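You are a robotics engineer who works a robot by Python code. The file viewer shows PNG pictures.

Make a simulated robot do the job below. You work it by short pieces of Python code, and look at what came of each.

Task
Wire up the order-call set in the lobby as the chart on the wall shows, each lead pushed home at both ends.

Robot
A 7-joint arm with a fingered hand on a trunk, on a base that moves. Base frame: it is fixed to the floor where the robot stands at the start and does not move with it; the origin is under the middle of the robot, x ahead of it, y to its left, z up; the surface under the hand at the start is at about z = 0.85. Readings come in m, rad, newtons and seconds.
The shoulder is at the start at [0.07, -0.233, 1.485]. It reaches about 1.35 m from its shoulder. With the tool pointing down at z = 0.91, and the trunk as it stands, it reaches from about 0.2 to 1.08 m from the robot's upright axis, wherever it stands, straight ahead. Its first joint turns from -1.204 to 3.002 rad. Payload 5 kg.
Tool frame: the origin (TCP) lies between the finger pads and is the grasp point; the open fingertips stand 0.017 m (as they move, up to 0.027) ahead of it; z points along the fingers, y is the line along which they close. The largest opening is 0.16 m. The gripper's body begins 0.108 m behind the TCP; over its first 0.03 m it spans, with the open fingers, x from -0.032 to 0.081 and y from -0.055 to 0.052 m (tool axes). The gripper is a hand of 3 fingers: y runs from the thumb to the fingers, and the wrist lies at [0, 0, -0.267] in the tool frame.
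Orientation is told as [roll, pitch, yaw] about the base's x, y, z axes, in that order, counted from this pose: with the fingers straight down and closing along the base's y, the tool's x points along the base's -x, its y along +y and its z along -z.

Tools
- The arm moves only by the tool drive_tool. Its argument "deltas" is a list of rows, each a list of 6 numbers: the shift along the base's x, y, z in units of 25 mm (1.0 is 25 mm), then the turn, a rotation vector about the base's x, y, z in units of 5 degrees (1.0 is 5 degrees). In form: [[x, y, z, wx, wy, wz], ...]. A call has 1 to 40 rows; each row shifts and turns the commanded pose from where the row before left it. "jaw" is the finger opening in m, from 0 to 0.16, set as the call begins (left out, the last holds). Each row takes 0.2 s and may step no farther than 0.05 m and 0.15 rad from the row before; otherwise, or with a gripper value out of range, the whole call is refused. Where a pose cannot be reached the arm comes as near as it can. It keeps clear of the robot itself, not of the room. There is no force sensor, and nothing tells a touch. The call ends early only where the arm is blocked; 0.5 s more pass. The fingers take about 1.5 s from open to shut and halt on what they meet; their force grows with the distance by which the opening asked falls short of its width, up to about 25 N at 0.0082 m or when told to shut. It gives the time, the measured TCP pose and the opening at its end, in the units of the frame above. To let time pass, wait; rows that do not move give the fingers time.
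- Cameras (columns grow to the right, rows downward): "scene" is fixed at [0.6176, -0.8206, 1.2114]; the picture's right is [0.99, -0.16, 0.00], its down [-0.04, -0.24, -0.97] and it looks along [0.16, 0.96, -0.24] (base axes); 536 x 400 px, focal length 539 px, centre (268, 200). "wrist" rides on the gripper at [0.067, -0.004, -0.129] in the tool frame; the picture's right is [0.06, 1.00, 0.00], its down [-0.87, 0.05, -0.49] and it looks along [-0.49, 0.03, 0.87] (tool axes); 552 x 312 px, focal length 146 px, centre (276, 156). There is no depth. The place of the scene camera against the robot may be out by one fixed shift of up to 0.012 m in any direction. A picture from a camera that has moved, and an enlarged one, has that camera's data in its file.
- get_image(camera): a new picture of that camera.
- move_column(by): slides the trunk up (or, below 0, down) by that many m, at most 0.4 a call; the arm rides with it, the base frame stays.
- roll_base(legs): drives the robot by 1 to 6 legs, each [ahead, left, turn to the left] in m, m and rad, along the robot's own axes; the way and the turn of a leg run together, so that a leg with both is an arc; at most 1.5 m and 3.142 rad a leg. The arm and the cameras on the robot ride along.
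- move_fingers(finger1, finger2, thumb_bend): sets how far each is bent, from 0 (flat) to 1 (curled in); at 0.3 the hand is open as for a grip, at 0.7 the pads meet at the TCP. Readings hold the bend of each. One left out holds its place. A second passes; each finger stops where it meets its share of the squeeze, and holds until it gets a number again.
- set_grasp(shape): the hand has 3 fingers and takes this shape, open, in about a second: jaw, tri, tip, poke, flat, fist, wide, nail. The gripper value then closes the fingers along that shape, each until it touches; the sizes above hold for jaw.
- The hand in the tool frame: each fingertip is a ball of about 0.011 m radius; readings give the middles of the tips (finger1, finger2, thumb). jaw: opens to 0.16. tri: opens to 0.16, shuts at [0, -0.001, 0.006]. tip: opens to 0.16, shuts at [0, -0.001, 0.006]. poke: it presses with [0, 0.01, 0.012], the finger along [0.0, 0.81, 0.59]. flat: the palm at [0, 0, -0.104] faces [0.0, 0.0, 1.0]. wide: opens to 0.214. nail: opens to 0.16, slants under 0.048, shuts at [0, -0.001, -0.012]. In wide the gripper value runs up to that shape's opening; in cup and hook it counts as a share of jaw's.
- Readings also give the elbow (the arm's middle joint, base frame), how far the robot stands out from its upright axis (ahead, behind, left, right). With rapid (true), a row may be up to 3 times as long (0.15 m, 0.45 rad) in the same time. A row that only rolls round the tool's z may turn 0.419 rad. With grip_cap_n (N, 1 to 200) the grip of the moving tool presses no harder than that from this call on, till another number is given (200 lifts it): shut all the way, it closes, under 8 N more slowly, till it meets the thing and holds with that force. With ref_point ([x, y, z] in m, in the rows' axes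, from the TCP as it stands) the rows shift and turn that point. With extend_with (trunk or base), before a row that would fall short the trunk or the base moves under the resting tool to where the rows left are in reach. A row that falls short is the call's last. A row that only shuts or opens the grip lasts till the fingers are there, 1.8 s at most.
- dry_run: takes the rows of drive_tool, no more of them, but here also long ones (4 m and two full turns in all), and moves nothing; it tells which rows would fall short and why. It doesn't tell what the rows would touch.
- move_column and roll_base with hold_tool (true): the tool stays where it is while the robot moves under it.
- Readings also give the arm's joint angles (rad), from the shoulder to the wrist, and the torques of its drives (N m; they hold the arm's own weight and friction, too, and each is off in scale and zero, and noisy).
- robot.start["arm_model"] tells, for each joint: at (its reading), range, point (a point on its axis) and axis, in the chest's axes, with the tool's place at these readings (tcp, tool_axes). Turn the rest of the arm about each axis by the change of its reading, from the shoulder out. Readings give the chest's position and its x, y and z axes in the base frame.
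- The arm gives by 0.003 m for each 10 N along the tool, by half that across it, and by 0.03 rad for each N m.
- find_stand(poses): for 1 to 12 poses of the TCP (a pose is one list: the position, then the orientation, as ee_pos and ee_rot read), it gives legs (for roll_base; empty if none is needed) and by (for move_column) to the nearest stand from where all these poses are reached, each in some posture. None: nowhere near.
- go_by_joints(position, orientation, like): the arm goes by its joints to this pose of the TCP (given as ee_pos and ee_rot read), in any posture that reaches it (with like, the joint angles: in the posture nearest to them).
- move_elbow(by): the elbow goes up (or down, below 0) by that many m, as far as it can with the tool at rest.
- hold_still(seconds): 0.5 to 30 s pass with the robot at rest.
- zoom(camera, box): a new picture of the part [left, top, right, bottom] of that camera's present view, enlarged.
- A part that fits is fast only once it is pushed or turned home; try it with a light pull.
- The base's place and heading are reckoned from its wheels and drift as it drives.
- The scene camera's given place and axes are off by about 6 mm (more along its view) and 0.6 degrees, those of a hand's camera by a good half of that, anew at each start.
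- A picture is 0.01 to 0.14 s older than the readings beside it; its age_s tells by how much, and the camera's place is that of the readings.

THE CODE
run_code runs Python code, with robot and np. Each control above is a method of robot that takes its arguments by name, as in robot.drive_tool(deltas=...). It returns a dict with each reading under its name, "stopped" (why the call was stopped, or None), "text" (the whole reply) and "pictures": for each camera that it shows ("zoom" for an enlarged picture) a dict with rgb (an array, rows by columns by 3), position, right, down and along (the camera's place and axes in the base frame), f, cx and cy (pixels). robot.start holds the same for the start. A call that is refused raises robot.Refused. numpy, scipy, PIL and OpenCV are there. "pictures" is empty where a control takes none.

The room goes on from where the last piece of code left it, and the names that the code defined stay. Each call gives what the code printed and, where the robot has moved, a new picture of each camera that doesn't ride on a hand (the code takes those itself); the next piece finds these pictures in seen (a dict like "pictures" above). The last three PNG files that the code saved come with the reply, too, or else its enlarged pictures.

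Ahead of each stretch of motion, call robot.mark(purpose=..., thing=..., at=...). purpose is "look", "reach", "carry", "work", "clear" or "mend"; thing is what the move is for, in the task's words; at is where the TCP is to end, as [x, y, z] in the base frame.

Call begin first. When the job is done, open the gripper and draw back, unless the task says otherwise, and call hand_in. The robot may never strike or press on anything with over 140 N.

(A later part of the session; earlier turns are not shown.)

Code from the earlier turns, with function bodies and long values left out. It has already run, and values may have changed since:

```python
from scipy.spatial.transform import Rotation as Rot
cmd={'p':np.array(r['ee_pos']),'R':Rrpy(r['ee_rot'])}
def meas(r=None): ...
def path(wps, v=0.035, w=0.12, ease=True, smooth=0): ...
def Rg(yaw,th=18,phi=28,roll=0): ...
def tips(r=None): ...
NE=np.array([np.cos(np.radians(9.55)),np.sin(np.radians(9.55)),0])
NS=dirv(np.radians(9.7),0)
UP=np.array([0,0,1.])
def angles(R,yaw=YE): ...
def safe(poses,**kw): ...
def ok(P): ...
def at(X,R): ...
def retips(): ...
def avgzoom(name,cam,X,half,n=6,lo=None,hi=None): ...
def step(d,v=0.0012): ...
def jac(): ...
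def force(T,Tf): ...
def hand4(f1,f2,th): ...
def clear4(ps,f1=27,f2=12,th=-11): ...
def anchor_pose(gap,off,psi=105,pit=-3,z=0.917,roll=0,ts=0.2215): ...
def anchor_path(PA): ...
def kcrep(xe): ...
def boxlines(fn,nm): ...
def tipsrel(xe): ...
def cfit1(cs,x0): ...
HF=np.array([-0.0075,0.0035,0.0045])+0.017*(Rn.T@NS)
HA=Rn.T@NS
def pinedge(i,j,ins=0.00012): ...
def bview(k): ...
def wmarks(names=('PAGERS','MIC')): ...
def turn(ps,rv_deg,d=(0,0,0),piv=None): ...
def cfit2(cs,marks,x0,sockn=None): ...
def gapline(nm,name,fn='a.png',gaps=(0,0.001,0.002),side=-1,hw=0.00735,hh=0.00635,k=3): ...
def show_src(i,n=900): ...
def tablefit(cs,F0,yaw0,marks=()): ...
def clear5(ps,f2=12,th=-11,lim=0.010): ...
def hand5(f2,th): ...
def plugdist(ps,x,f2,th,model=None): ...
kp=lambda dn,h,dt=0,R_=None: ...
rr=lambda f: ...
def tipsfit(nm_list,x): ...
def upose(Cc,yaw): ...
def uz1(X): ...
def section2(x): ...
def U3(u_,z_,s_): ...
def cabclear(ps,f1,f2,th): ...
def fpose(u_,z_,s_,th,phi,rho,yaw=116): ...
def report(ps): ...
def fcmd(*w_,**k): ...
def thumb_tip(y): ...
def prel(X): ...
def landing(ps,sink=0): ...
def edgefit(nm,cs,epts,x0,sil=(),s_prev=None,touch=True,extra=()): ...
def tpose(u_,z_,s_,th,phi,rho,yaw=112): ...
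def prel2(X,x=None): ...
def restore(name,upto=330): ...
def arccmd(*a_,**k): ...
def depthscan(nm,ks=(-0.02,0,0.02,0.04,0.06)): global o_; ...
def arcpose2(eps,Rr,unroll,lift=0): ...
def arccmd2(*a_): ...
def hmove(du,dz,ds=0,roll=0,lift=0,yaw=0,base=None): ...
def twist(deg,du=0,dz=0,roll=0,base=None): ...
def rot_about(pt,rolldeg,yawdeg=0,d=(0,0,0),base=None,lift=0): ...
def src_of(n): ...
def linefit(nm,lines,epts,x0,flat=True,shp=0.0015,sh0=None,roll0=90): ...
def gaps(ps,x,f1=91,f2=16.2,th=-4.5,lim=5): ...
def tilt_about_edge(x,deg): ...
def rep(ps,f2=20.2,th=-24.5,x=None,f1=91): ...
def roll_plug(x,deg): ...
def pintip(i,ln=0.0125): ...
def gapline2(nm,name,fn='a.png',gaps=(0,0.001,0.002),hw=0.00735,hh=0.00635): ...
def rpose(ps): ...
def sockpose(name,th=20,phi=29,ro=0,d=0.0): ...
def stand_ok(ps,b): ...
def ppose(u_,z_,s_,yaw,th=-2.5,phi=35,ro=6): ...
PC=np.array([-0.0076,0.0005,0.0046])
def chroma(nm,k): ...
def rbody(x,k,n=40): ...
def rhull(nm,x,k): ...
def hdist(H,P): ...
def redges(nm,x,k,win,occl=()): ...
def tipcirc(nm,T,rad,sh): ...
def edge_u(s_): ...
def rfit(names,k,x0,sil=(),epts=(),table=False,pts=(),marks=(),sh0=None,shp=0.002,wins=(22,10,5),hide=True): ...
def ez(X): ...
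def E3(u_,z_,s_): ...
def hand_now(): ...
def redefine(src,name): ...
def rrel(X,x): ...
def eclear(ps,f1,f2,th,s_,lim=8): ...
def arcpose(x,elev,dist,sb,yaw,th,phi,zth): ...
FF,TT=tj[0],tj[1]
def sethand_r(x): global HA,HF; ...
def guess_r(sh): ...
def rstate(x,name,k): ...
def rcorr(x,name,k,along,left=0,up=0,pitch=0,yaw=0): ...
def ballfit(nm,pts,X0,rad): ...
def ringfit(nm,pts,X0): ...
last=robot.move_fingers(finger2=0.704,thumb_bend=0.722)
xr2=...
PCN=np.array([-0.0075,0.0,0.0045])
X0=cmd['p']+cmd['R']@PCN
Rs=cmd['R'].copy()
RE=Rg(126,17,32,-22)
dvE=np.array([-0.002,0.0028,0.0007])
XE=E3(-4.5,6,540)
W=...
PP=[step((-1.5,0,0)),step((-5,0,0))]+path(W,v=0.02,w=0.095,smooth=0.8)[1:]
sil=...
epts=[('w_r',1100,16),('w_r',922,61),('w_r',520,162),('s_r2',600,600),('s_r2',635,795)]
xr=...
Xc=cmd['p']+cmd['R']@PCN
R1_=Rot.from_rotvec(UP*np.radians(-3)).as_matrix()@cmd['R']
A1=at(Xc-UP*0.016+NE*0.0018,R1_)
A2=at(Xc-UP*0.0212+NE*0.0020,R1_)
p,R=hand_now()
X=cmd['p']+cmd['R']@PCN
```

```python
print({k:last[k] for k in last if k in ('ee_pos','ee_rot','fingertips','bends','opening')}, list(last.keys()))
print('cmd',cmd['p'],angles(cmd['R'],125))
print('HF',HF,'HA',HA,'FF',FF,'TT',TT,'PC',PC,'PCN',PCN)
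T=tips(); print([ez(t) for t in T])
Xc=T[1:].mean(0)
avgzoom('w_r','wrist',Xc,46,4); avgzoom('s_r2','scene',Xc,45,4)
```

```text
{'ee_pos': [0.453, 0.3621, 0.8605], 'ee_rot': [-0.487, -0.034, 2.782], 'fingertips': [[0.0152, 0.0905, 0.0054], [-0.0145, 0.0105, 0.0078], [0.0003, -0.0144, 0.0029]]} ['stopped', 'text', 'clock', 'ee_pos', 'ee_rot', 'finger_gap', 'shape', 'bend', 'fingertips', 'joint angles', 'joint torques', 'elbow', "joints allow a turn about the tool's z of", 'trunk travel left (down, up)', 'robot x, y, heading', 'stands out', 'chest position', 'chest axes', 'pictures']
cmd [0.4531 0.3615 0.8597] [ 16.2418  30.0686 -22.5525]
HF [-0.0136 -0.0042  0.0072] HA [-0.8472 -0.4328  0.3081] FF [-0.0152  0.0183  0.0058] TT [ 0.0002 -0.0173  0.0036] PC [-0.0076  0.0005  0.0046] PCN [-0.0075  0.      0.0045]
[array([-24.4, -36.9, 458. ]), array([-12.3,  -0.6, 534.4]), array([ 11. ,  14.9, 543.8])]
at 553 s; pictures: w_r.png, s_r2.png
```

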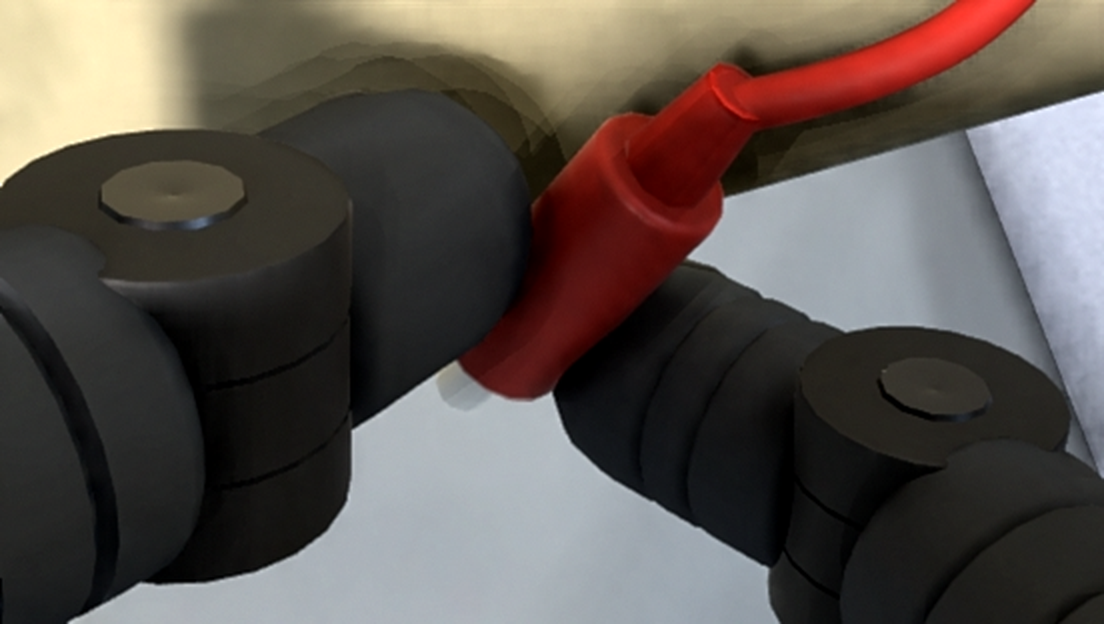

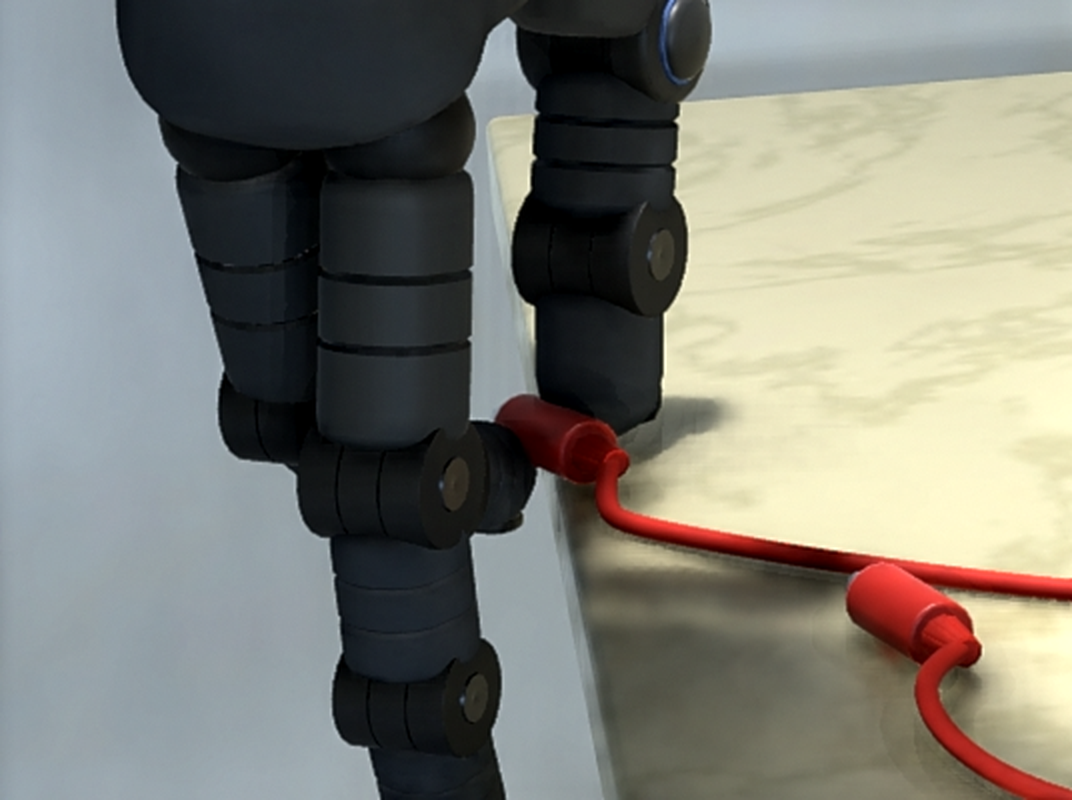

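```python
x0=guess_r(np.array([-0.0015,0.001,0]))
x,Tw,tj=rfit(['w_r','s_r2'],'r',x0,sil=[('w_r',2,531,215),('w_r',2,515,150),('w_r',2,470,103),('w_r',2,515,295),('w_r',1,553,390),('w_r',1,572,440)],epts=[('w_r',730,194),('w_r',960,131),('w_r',1100,94)])
```

```text
n {'w_r': 54, 's_r2': 19} rms 0.31 yaw/pitch [125.1  -1.6] shift [-1.7 -1.   0.3] tips [[-14.7, 10.6, 7.2], [0.3, -13.2, 2.8]]
f2 ez [-13.1   0.6 532. ] left/up/behind [11.5 -6.3  6.6] gap -3.4
th ez [  9.9  15.2 540.6] left/up/behind [-12.9   8.2   9.1] gap -2.3
front [ -5.6   6.7 543. ] s16 [  1.2   7.2 528.6]
at 553 s; pictures: a.png, b.png
```

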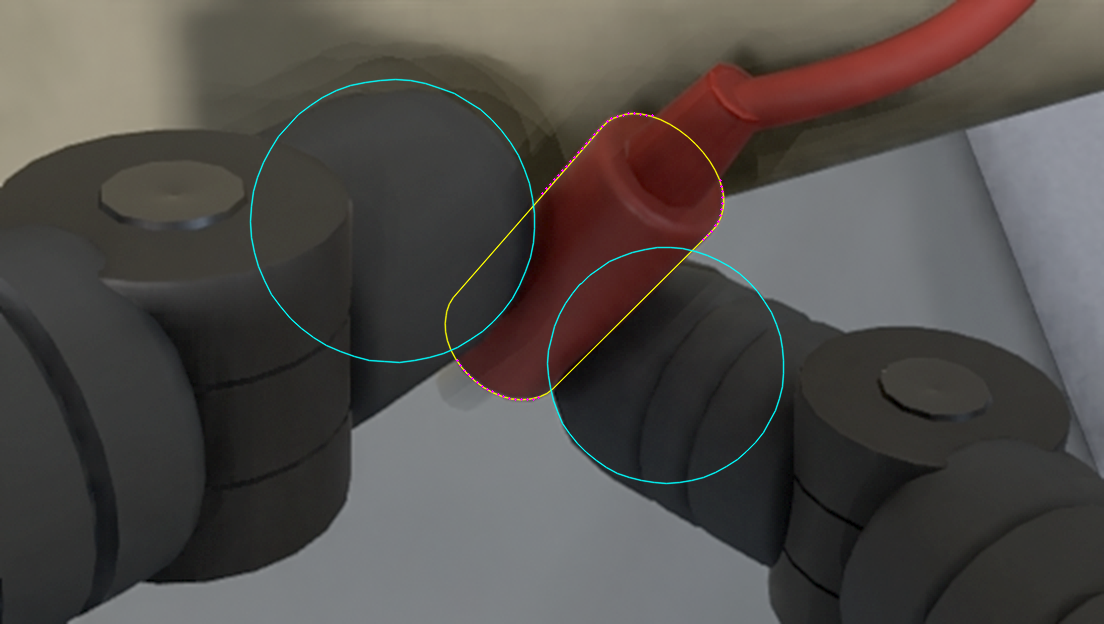

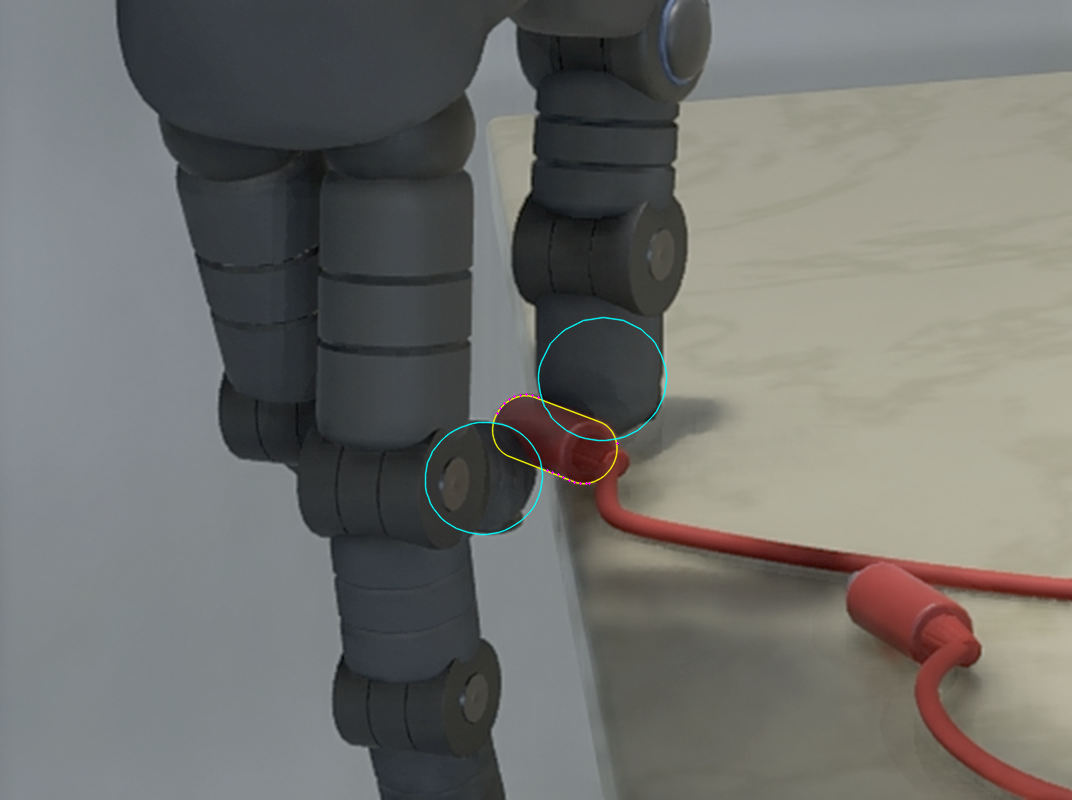

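```python
robot.mark(purpose='mend',thing='red lead plug (regrip farther back)',at=[float(v) for v in cmd['p']])
last=robot.move_fingers(finger2=0.69,thumb_bend=0.66)
print(last['bend'],last['fingertips'])
T=tips(); Xc=T[1:].mean(0)
avgzoom('w_r','wrist',Xc,46,4); avgzoom('s_r2','scene',Xc,45,4)
xprev=x.copy()
```

```text
[0.3, 0.69, 0.68] [[0.0152, 0.0905, 0.0054], [-0.0152, 0.0114, 0.0057], [-0.0001, -0.0174, 0.0054]]
at 554 s; pictures: scene, w_r.png, s_r2.png
```

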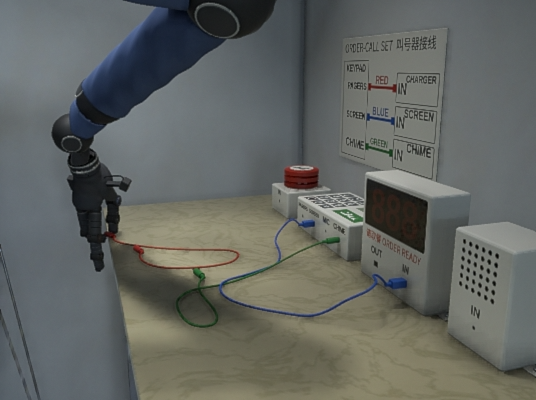

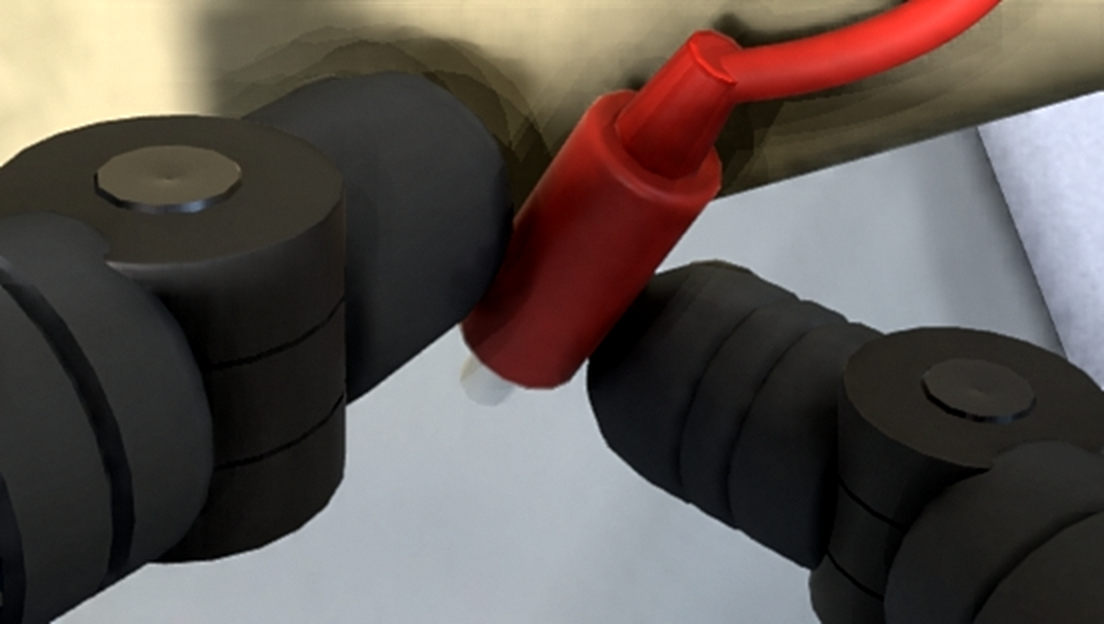

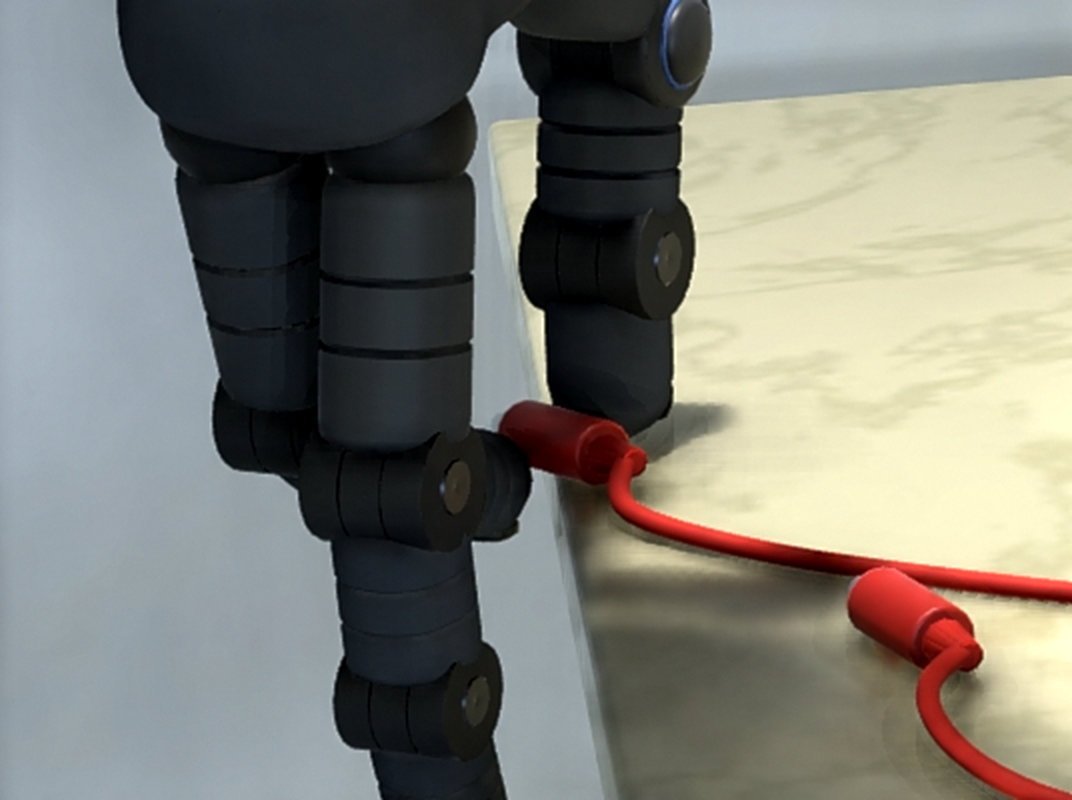

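```python
last=robot.hold_still(seconds=0.5)
print(last['bend'],last['fingertips'])
T=tips(); Xc=T[1:].mean(0)
avgzoom('w_r','wrist',Xc,46,4); avgzoom('s_r2','scene',Xc,45,4)
x0=xprev.copy(); x0[3]=np.radians(130); x0[4]=0; x0[2]=0.856
x,Tw,tj=rfit(['w_r','s_r2'],'r',x0,table=False,epts=[('w_r',730,194),('w_r',960,131),('w_r',1100,93)],wins=(30,15,8,5))
```

```text
[0.3, 0.7, 0.63] [[0.0152, 0.0905, 0.0054], [-0.0151, 0.0088, 0.0076], [-0.0003, -0.0199, 0.0013]]
n {'w_r': 71, 's_r2': 28} rms 0.33 yaw/pitch [124.   -2.8] shift [-1.2 -3.6  0.9] tips [[-15.1, 8.8, 7.6], [-0.3, -19.9, 1.3]]
f2 ez [-12.5   1.7 531.1] left/up/behind [12.7 -8.8  5.4] gap -1.0
th ez [ 12.2  20.2 542.7] left/up/behind [-14.5   9.7   5.9] gap -0.2
front [ -3.3  10.2 541.7] s16 [  3.2  11.  527.1]
at 555 s; pictures: scene, s_r2.png, a.png, b.png
```

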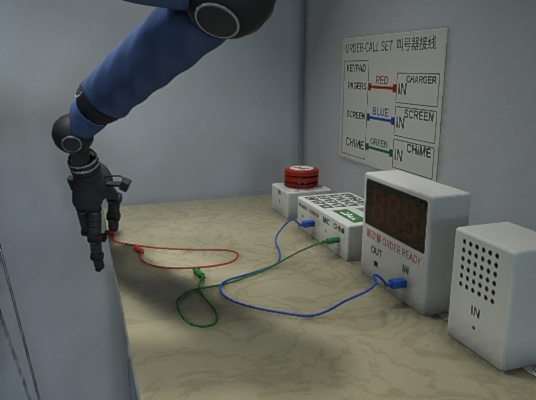

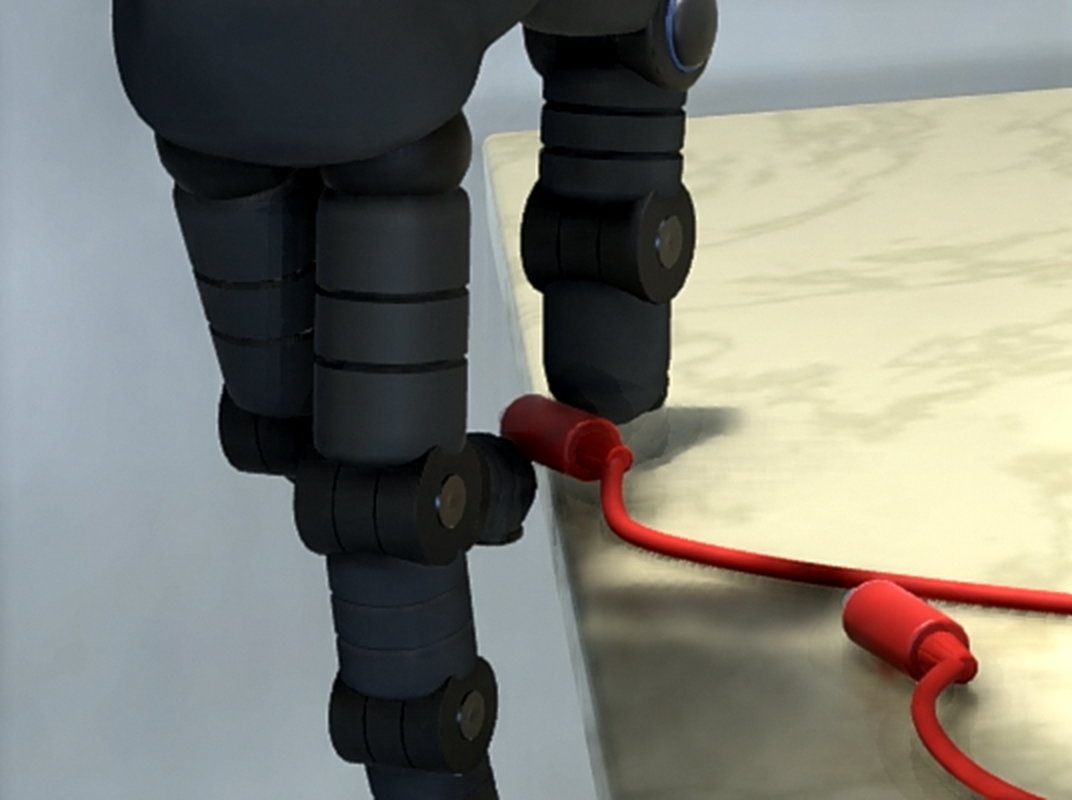

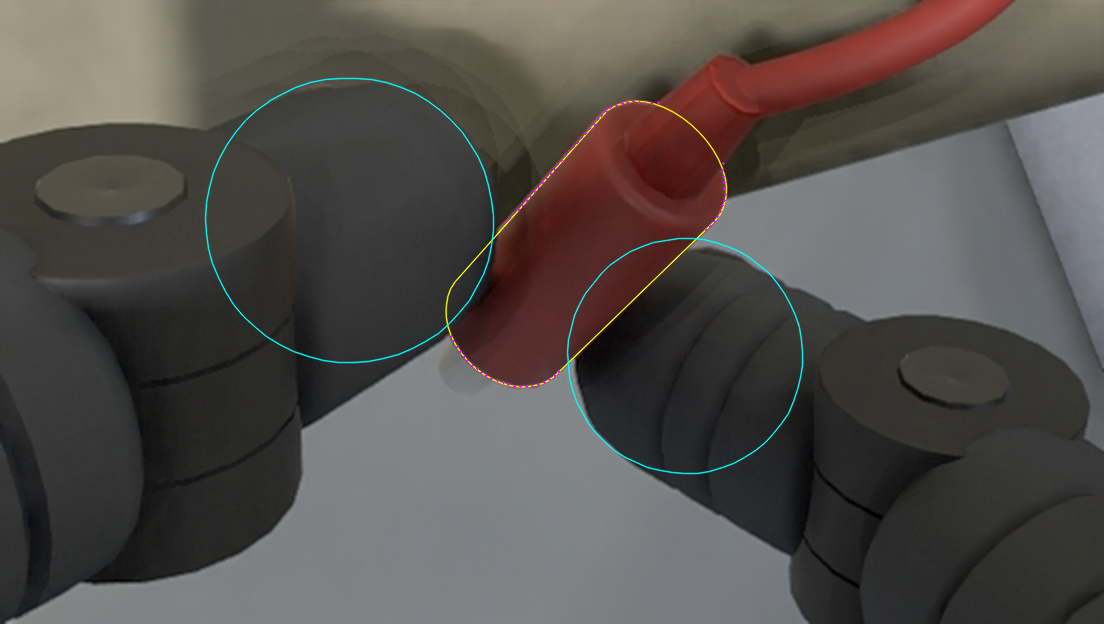

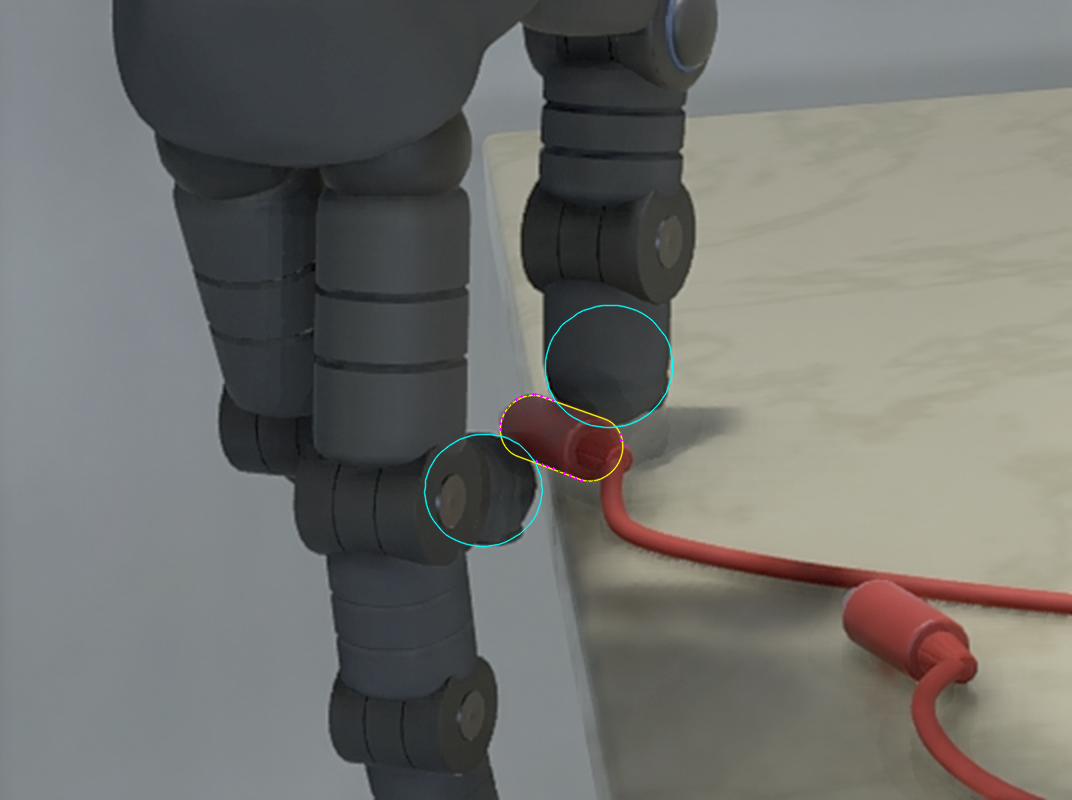

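```python
last=robot.hold_still(seconds=1.0)
print(last['bend'],last['fingertips'])
T=tips(); Xc=T[1:].mean(0)
avgzoom('w_r','wrist',Xc,46,4); avgzoom('s_r2','scene',Xc,45,4)
x0=x.copy(); x0[2]-=0.002; x0[6:9]=xprev[6:9]
x,Tw,tj=rfit(['w_r','s_r2'],'r',x0,table=False,wins=(30,15,8,5),shp=0.0005)
```

```text
[0.3, 0.7, 0.64] [[0.0152, 0.0905, 0.0054], [-0.0145, 0.0093, 0.0077], [0.0001, -0.02, 0.0023]]
n {'w_r': 66, 's_r2': 27} rms 0.25 yaw/pitch [122.9  -3.7] shift [-1.5 -0.9  0.4] tips [[-14.5, 9.3, 7.7], [0.1, -20.0, 2.3]]
f2 ez [-12.1   0.8 533.1] left/up/behind [10.4 -8.   5.6] gap -3.4
th ez [ 12.9  18.8 545.7] left/up/behind [-17.4  10.1   5.2] gap 2.5
front [ -4.9   8.4 542.9] s16 [  1.4   9.4 528.2]
at 557 s; pictures: scene, s_r2.png, a.png, b.png
```

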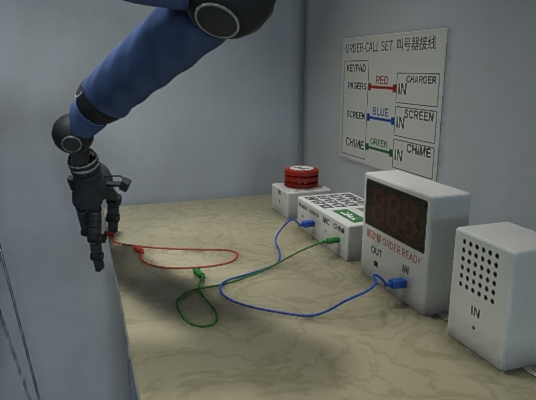

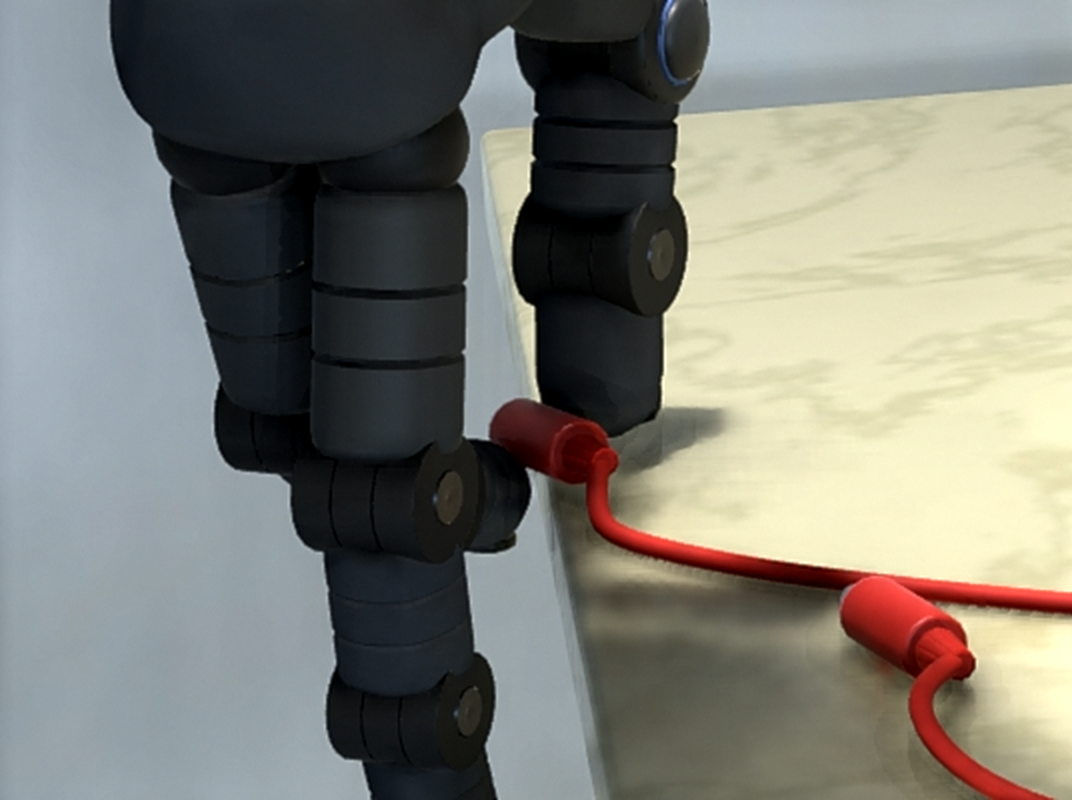

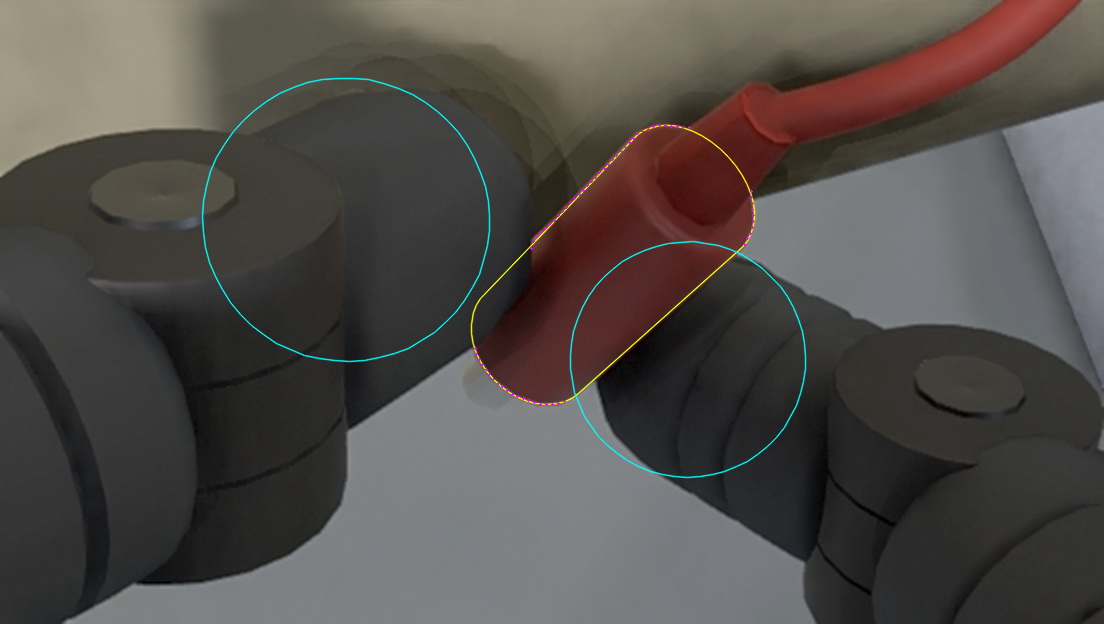

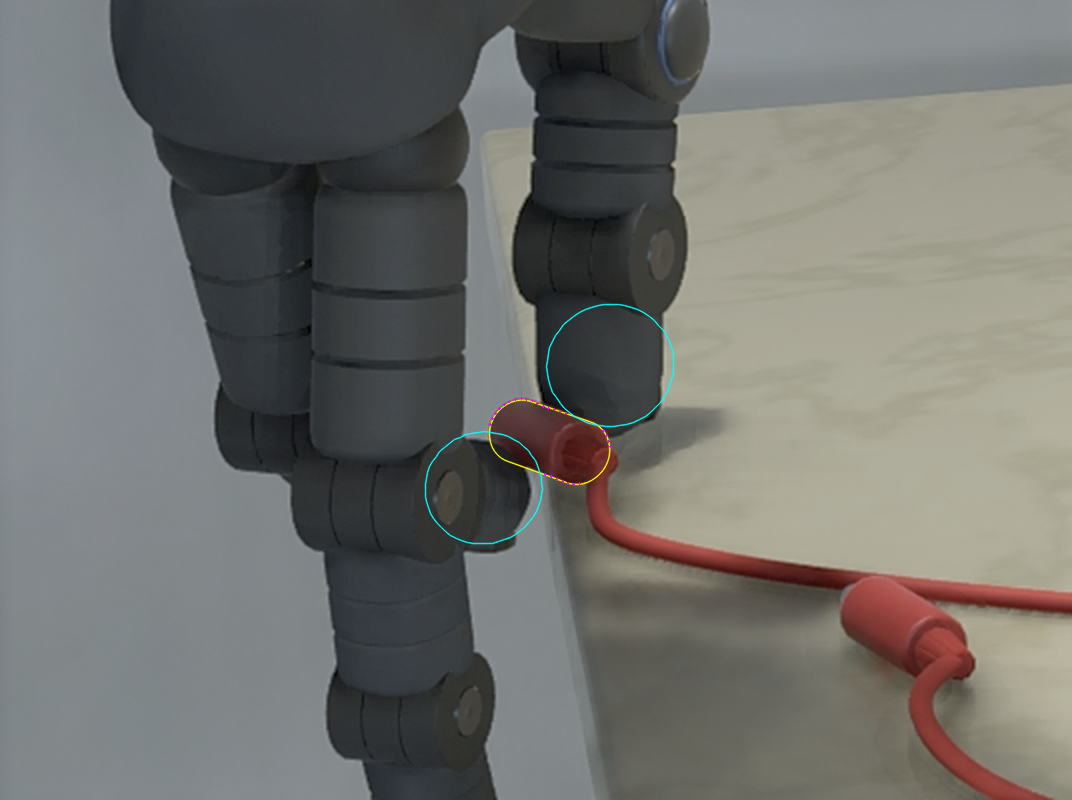

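```python
for i in range(12):
    r=robot.get_image(camera='wrist')
    print(r.get('clock'),r.get('bend'),r.get('fingertips',[0,0,0])[1:] if 'fingertips' in r else r['text'][:200])
```

```text
None None taken
None None taken
None None taken
None None taken
None None taken
None None taken
None None taken
None None taken
None None taken
None None taken
None None taken
None None taken
at 557 s; pictures: none, as the robot has not moved
```

```python
for i in range(3): retips()
T=tips(); Xc=T[1:].mean(0)
avgzoom('w_r','wrist',Xc,46,4); avgzoom('s_r2','scene',Xc,45,4)
x0=x.copy(); x0[6:9]=xprev[6:9]
x,Tw,tj=rfit(['w_r','s_r2'],'r',x0,table=False,wins=(30,15,8,5),shp=0.0005)
print(last['text'])
```

```text
tips [[16.0, 90.0, 5.6], [-14.5, 9.3, 7.2], [0.4, -17.8, 2.0]]
tips [[16.0, 90.0, 5.6], [-14.5, 9.3, 7.2], [0.4, -17.8, 2.0]]
tips [[16.0, 90.0, 5.6], [-14.5, 9.3, 7.2], [0.4, -17.8, 2.0]]
n {'w_r': 66, 's_r2': 22} rms 0.27 yaw/pitch [122.9  -3.7] shift [-1.5 -0.9  0.4] tips [[-14.5, 9.3, 7.2], [0.4, -17.8, 2.0]]
f2 ez [-12.2   1.3 532.9] left/up/behind [10.6 -7.5  5.8] gap -3.5
th ez [ 12.1  18.  543.8] left/up/behind [-15.9   9.2   6.5] gap 0.8
front [ -4.8   8.4 542.9] s16 [  1.4   9.4 528.2]
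clock: 556.1
ee_pos: [0.4529, 0.362, 0.8604]
ee_rot: [-0.487, -0.034, 2.782]
finger_gap: 0.0979
shape: fingers
bend: [0.3, 0.7, 0.64]
fingertips: [[0.0152, 0.0905, 0.0054], [-0.0145, 0.0093, 0.0077], [0.0001, -0.02, 0.0023]]
joint angles: [1.3, 0.215, -2.173, 2.224, -0.611, -0.848, -1.194]
joint torques: [41.48, -2.01, 13.63, 10.32, 1.64, -0.37, 0.37]
elbow: [0.6814, -0.1242, 1.3197]
trunk travel left (down, up): [-0.876, 0.064]
robot x, y, heading: [0.0788, 0.1972, -0.005]
stands out: [0.703, 0.28, 0.28, 0.422]
chest position: [0.0886, 0.196, 1.4849]
chest axes: [[1.0, -0.0009, -0.004], [0.0009, 1.0, 0.0021], [0.004, -0.0021, 1.0]]
at 557 s; pictures: scene, s_r2.png, a.png, b.png
```

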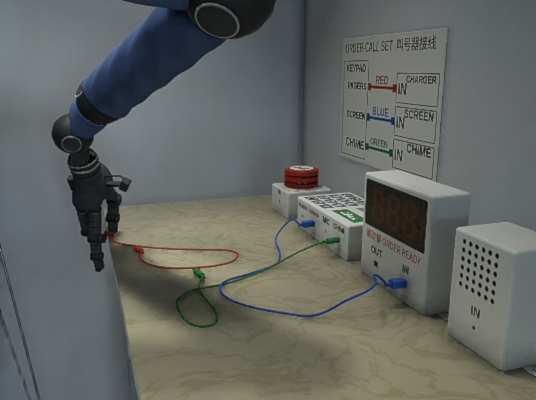

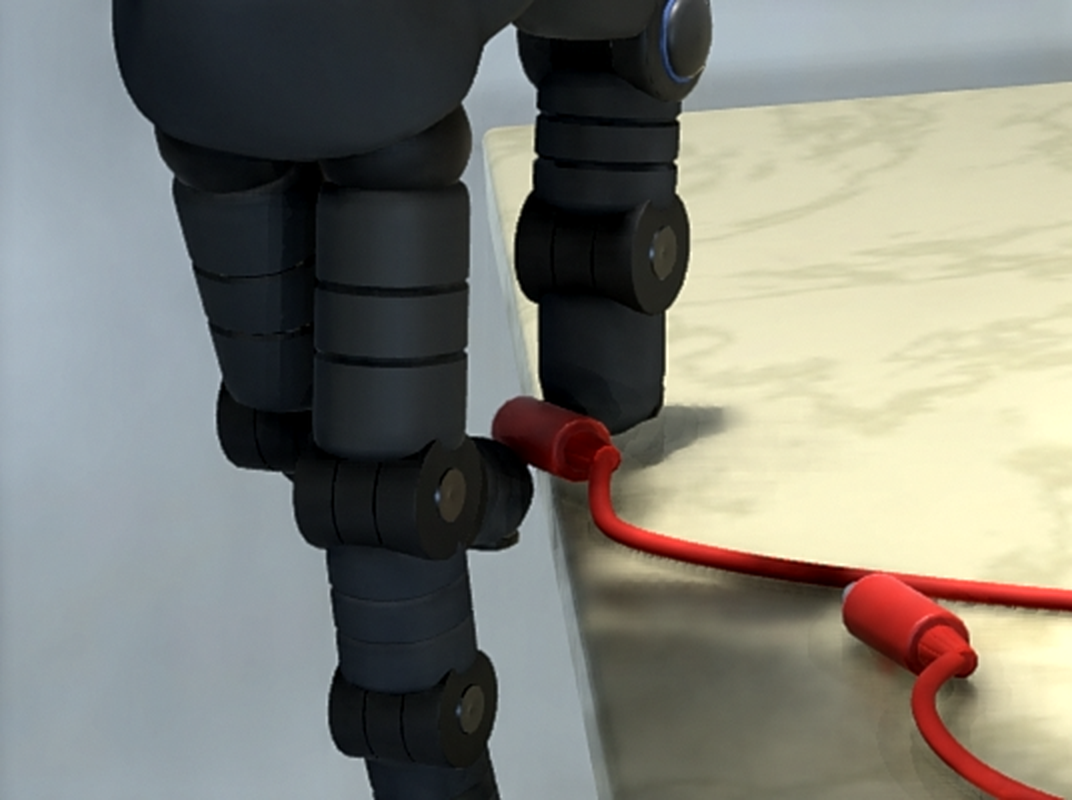

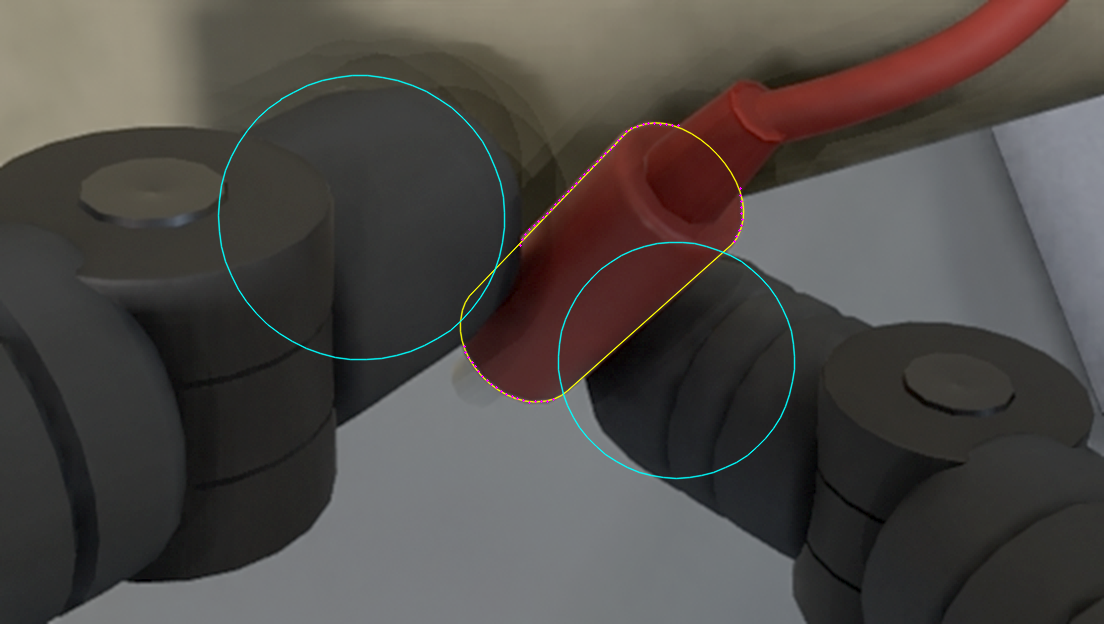

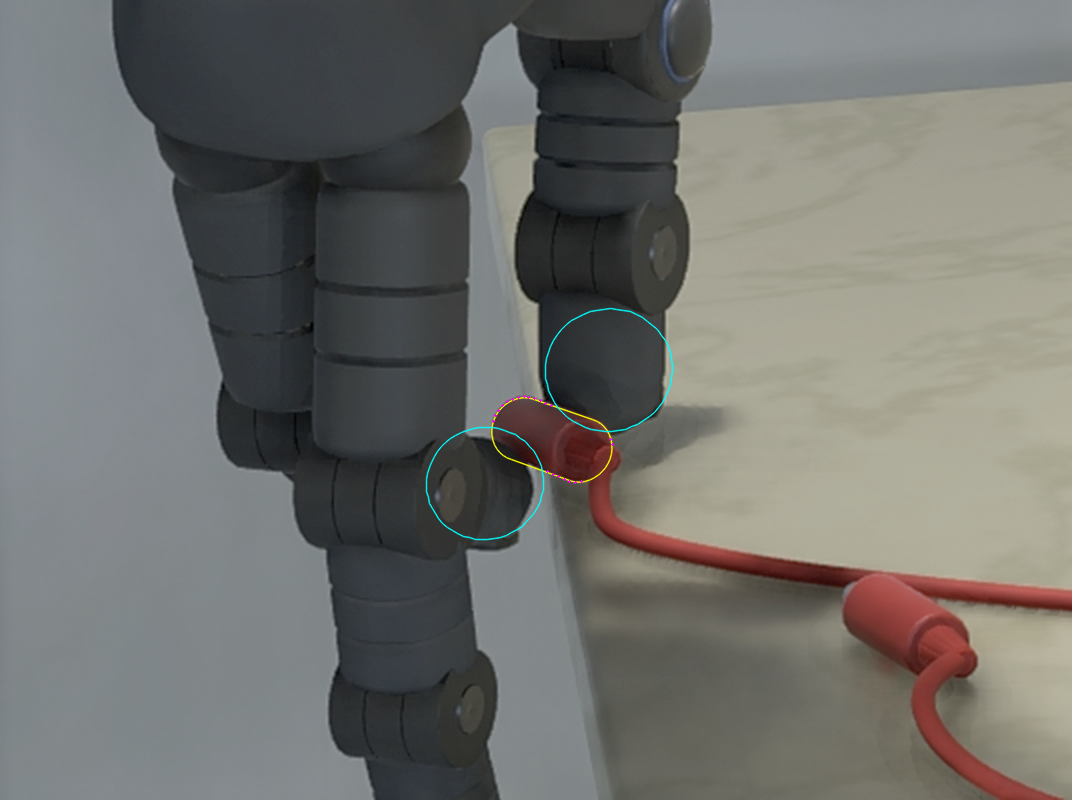

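```python
robot.mark(purpose='mend',thing='red lead plug (regrip farther back)',at=[float(v) for v in cmd['p']])
safe(path([hmove(0.5,-2.0)],v=0.002))
last=robot.move_fingers(thumb_bend=0.61)
print(last['bend'],last['fingertips'])
retips()
T=tips(); Xc=T[1:].mean(0)
avgzoom('w_r','wrist',Xc,46,4); avgzoom('s_r2','scene',Xc,45,4)
```

```text
err mm [1.1 0.  0.9] deg [ 0.44 -0.01  0.62]
[0.3, 0.69, 0.6] [[0.0152, 0.0905, 0.0054], [-0.0147, 0.0137, 0.0073], [-0.0001, -0.0303, 0.0049]]
tips [[16.0, 90.1, 5.5], [-14.6, 12.2, 6.1], [0.3, -30.8, 3.8]]
at 559 s; pictures: scene, w_r.png, s_r2.png
```

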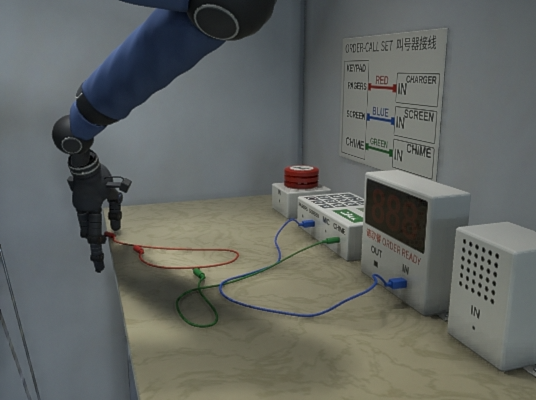

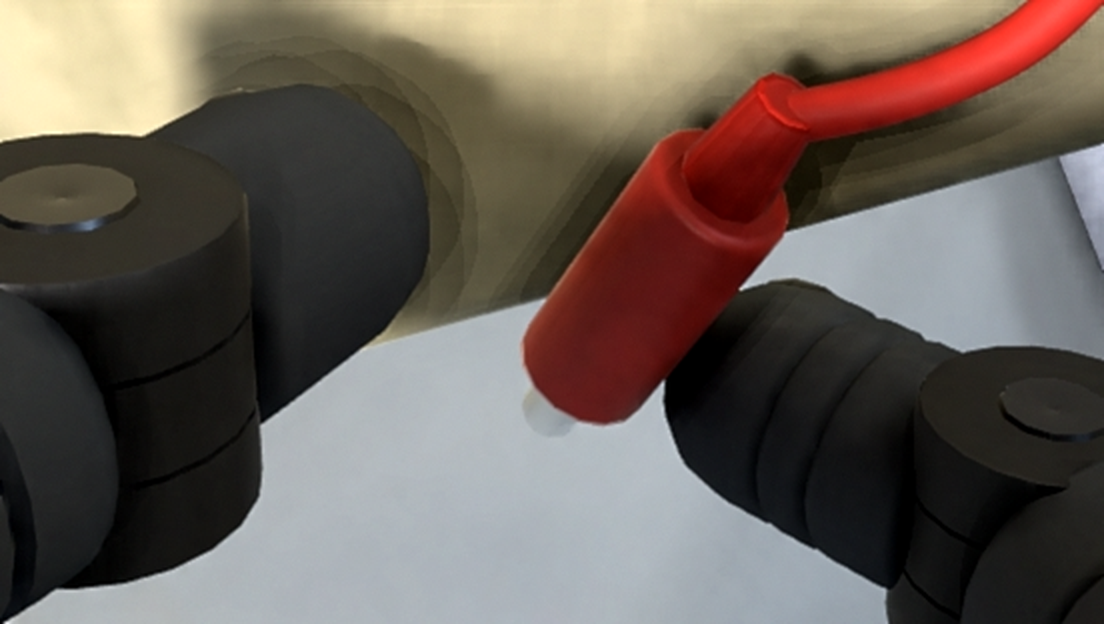

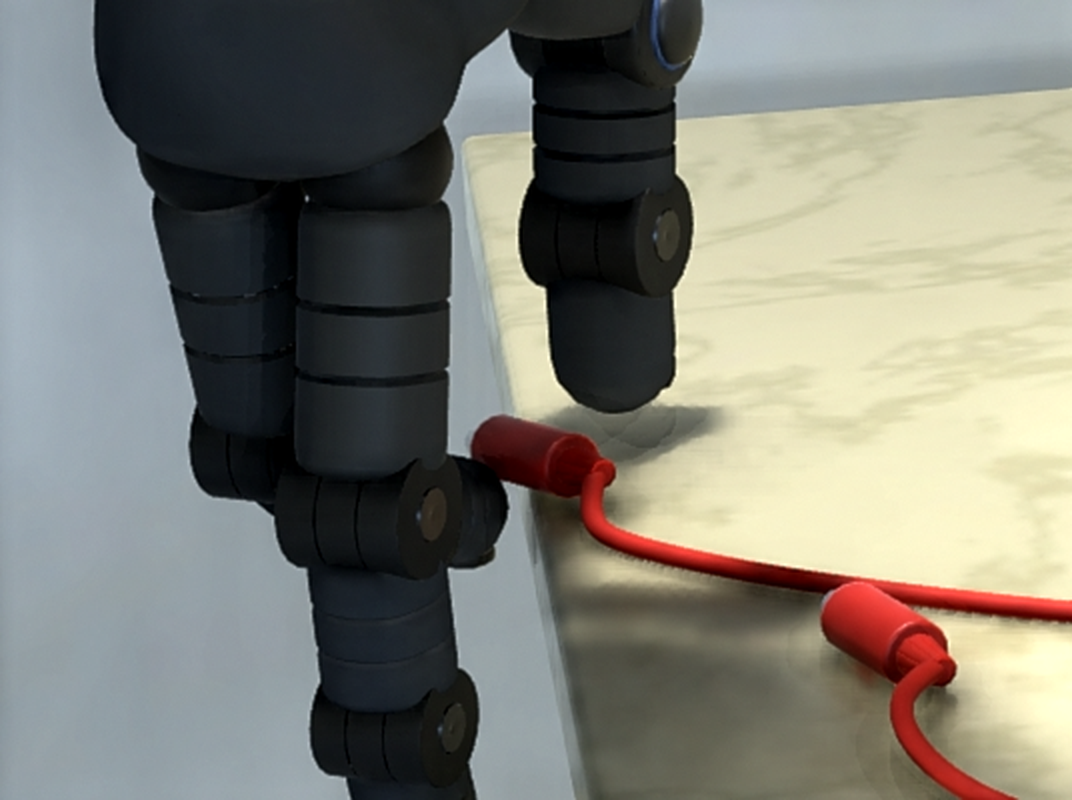

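```python
x0=x.copy(); x0[6:9]=xprev[6:9]; x0[3]=np.radians(128); x0[2]=0.856
x,Tw,tj=rfit(['w_r','s_r2'],'r',x0,table=False,wins=(30,15,8,5),sil=[('w_r',2,429,230),('w_r',2,415,165),('w_r',2,370,103),('w_r',2,410,300),('w_r',1,665,395),('w_r',1,682,458)],epts=[('w_r',400,339),('w_r',540,299),('w_r',800,228),('w_r',1050,158)])
print(x[:3],np.degrees(x[3:5]))
```

```text
n {'w_r': 98, 's_r2': 41} rms 0.30 yaw/pitch [128.7  -4.3] shift [-1.2 -1.8  1. ] tips [[-14.8, 12.7, 5.5], [0.1, -29.5, 3.5]]
f2 ez [-14.2  -1.4 529. ] left/up/behind [14.1 -8.5  6.3] gap -0.1
th ez [ 17.7  19.6 552.6] left/up/behind [-25.2  12.9   2.8] gap 10.7
front [ -5.2   6.6 541.9] s16 [  2.5   7.8 528. ]
[0.4427 0.3706 0.8564] [128.7479  -4.252 ]
at 559 s; pictures: a.png, b.png
```

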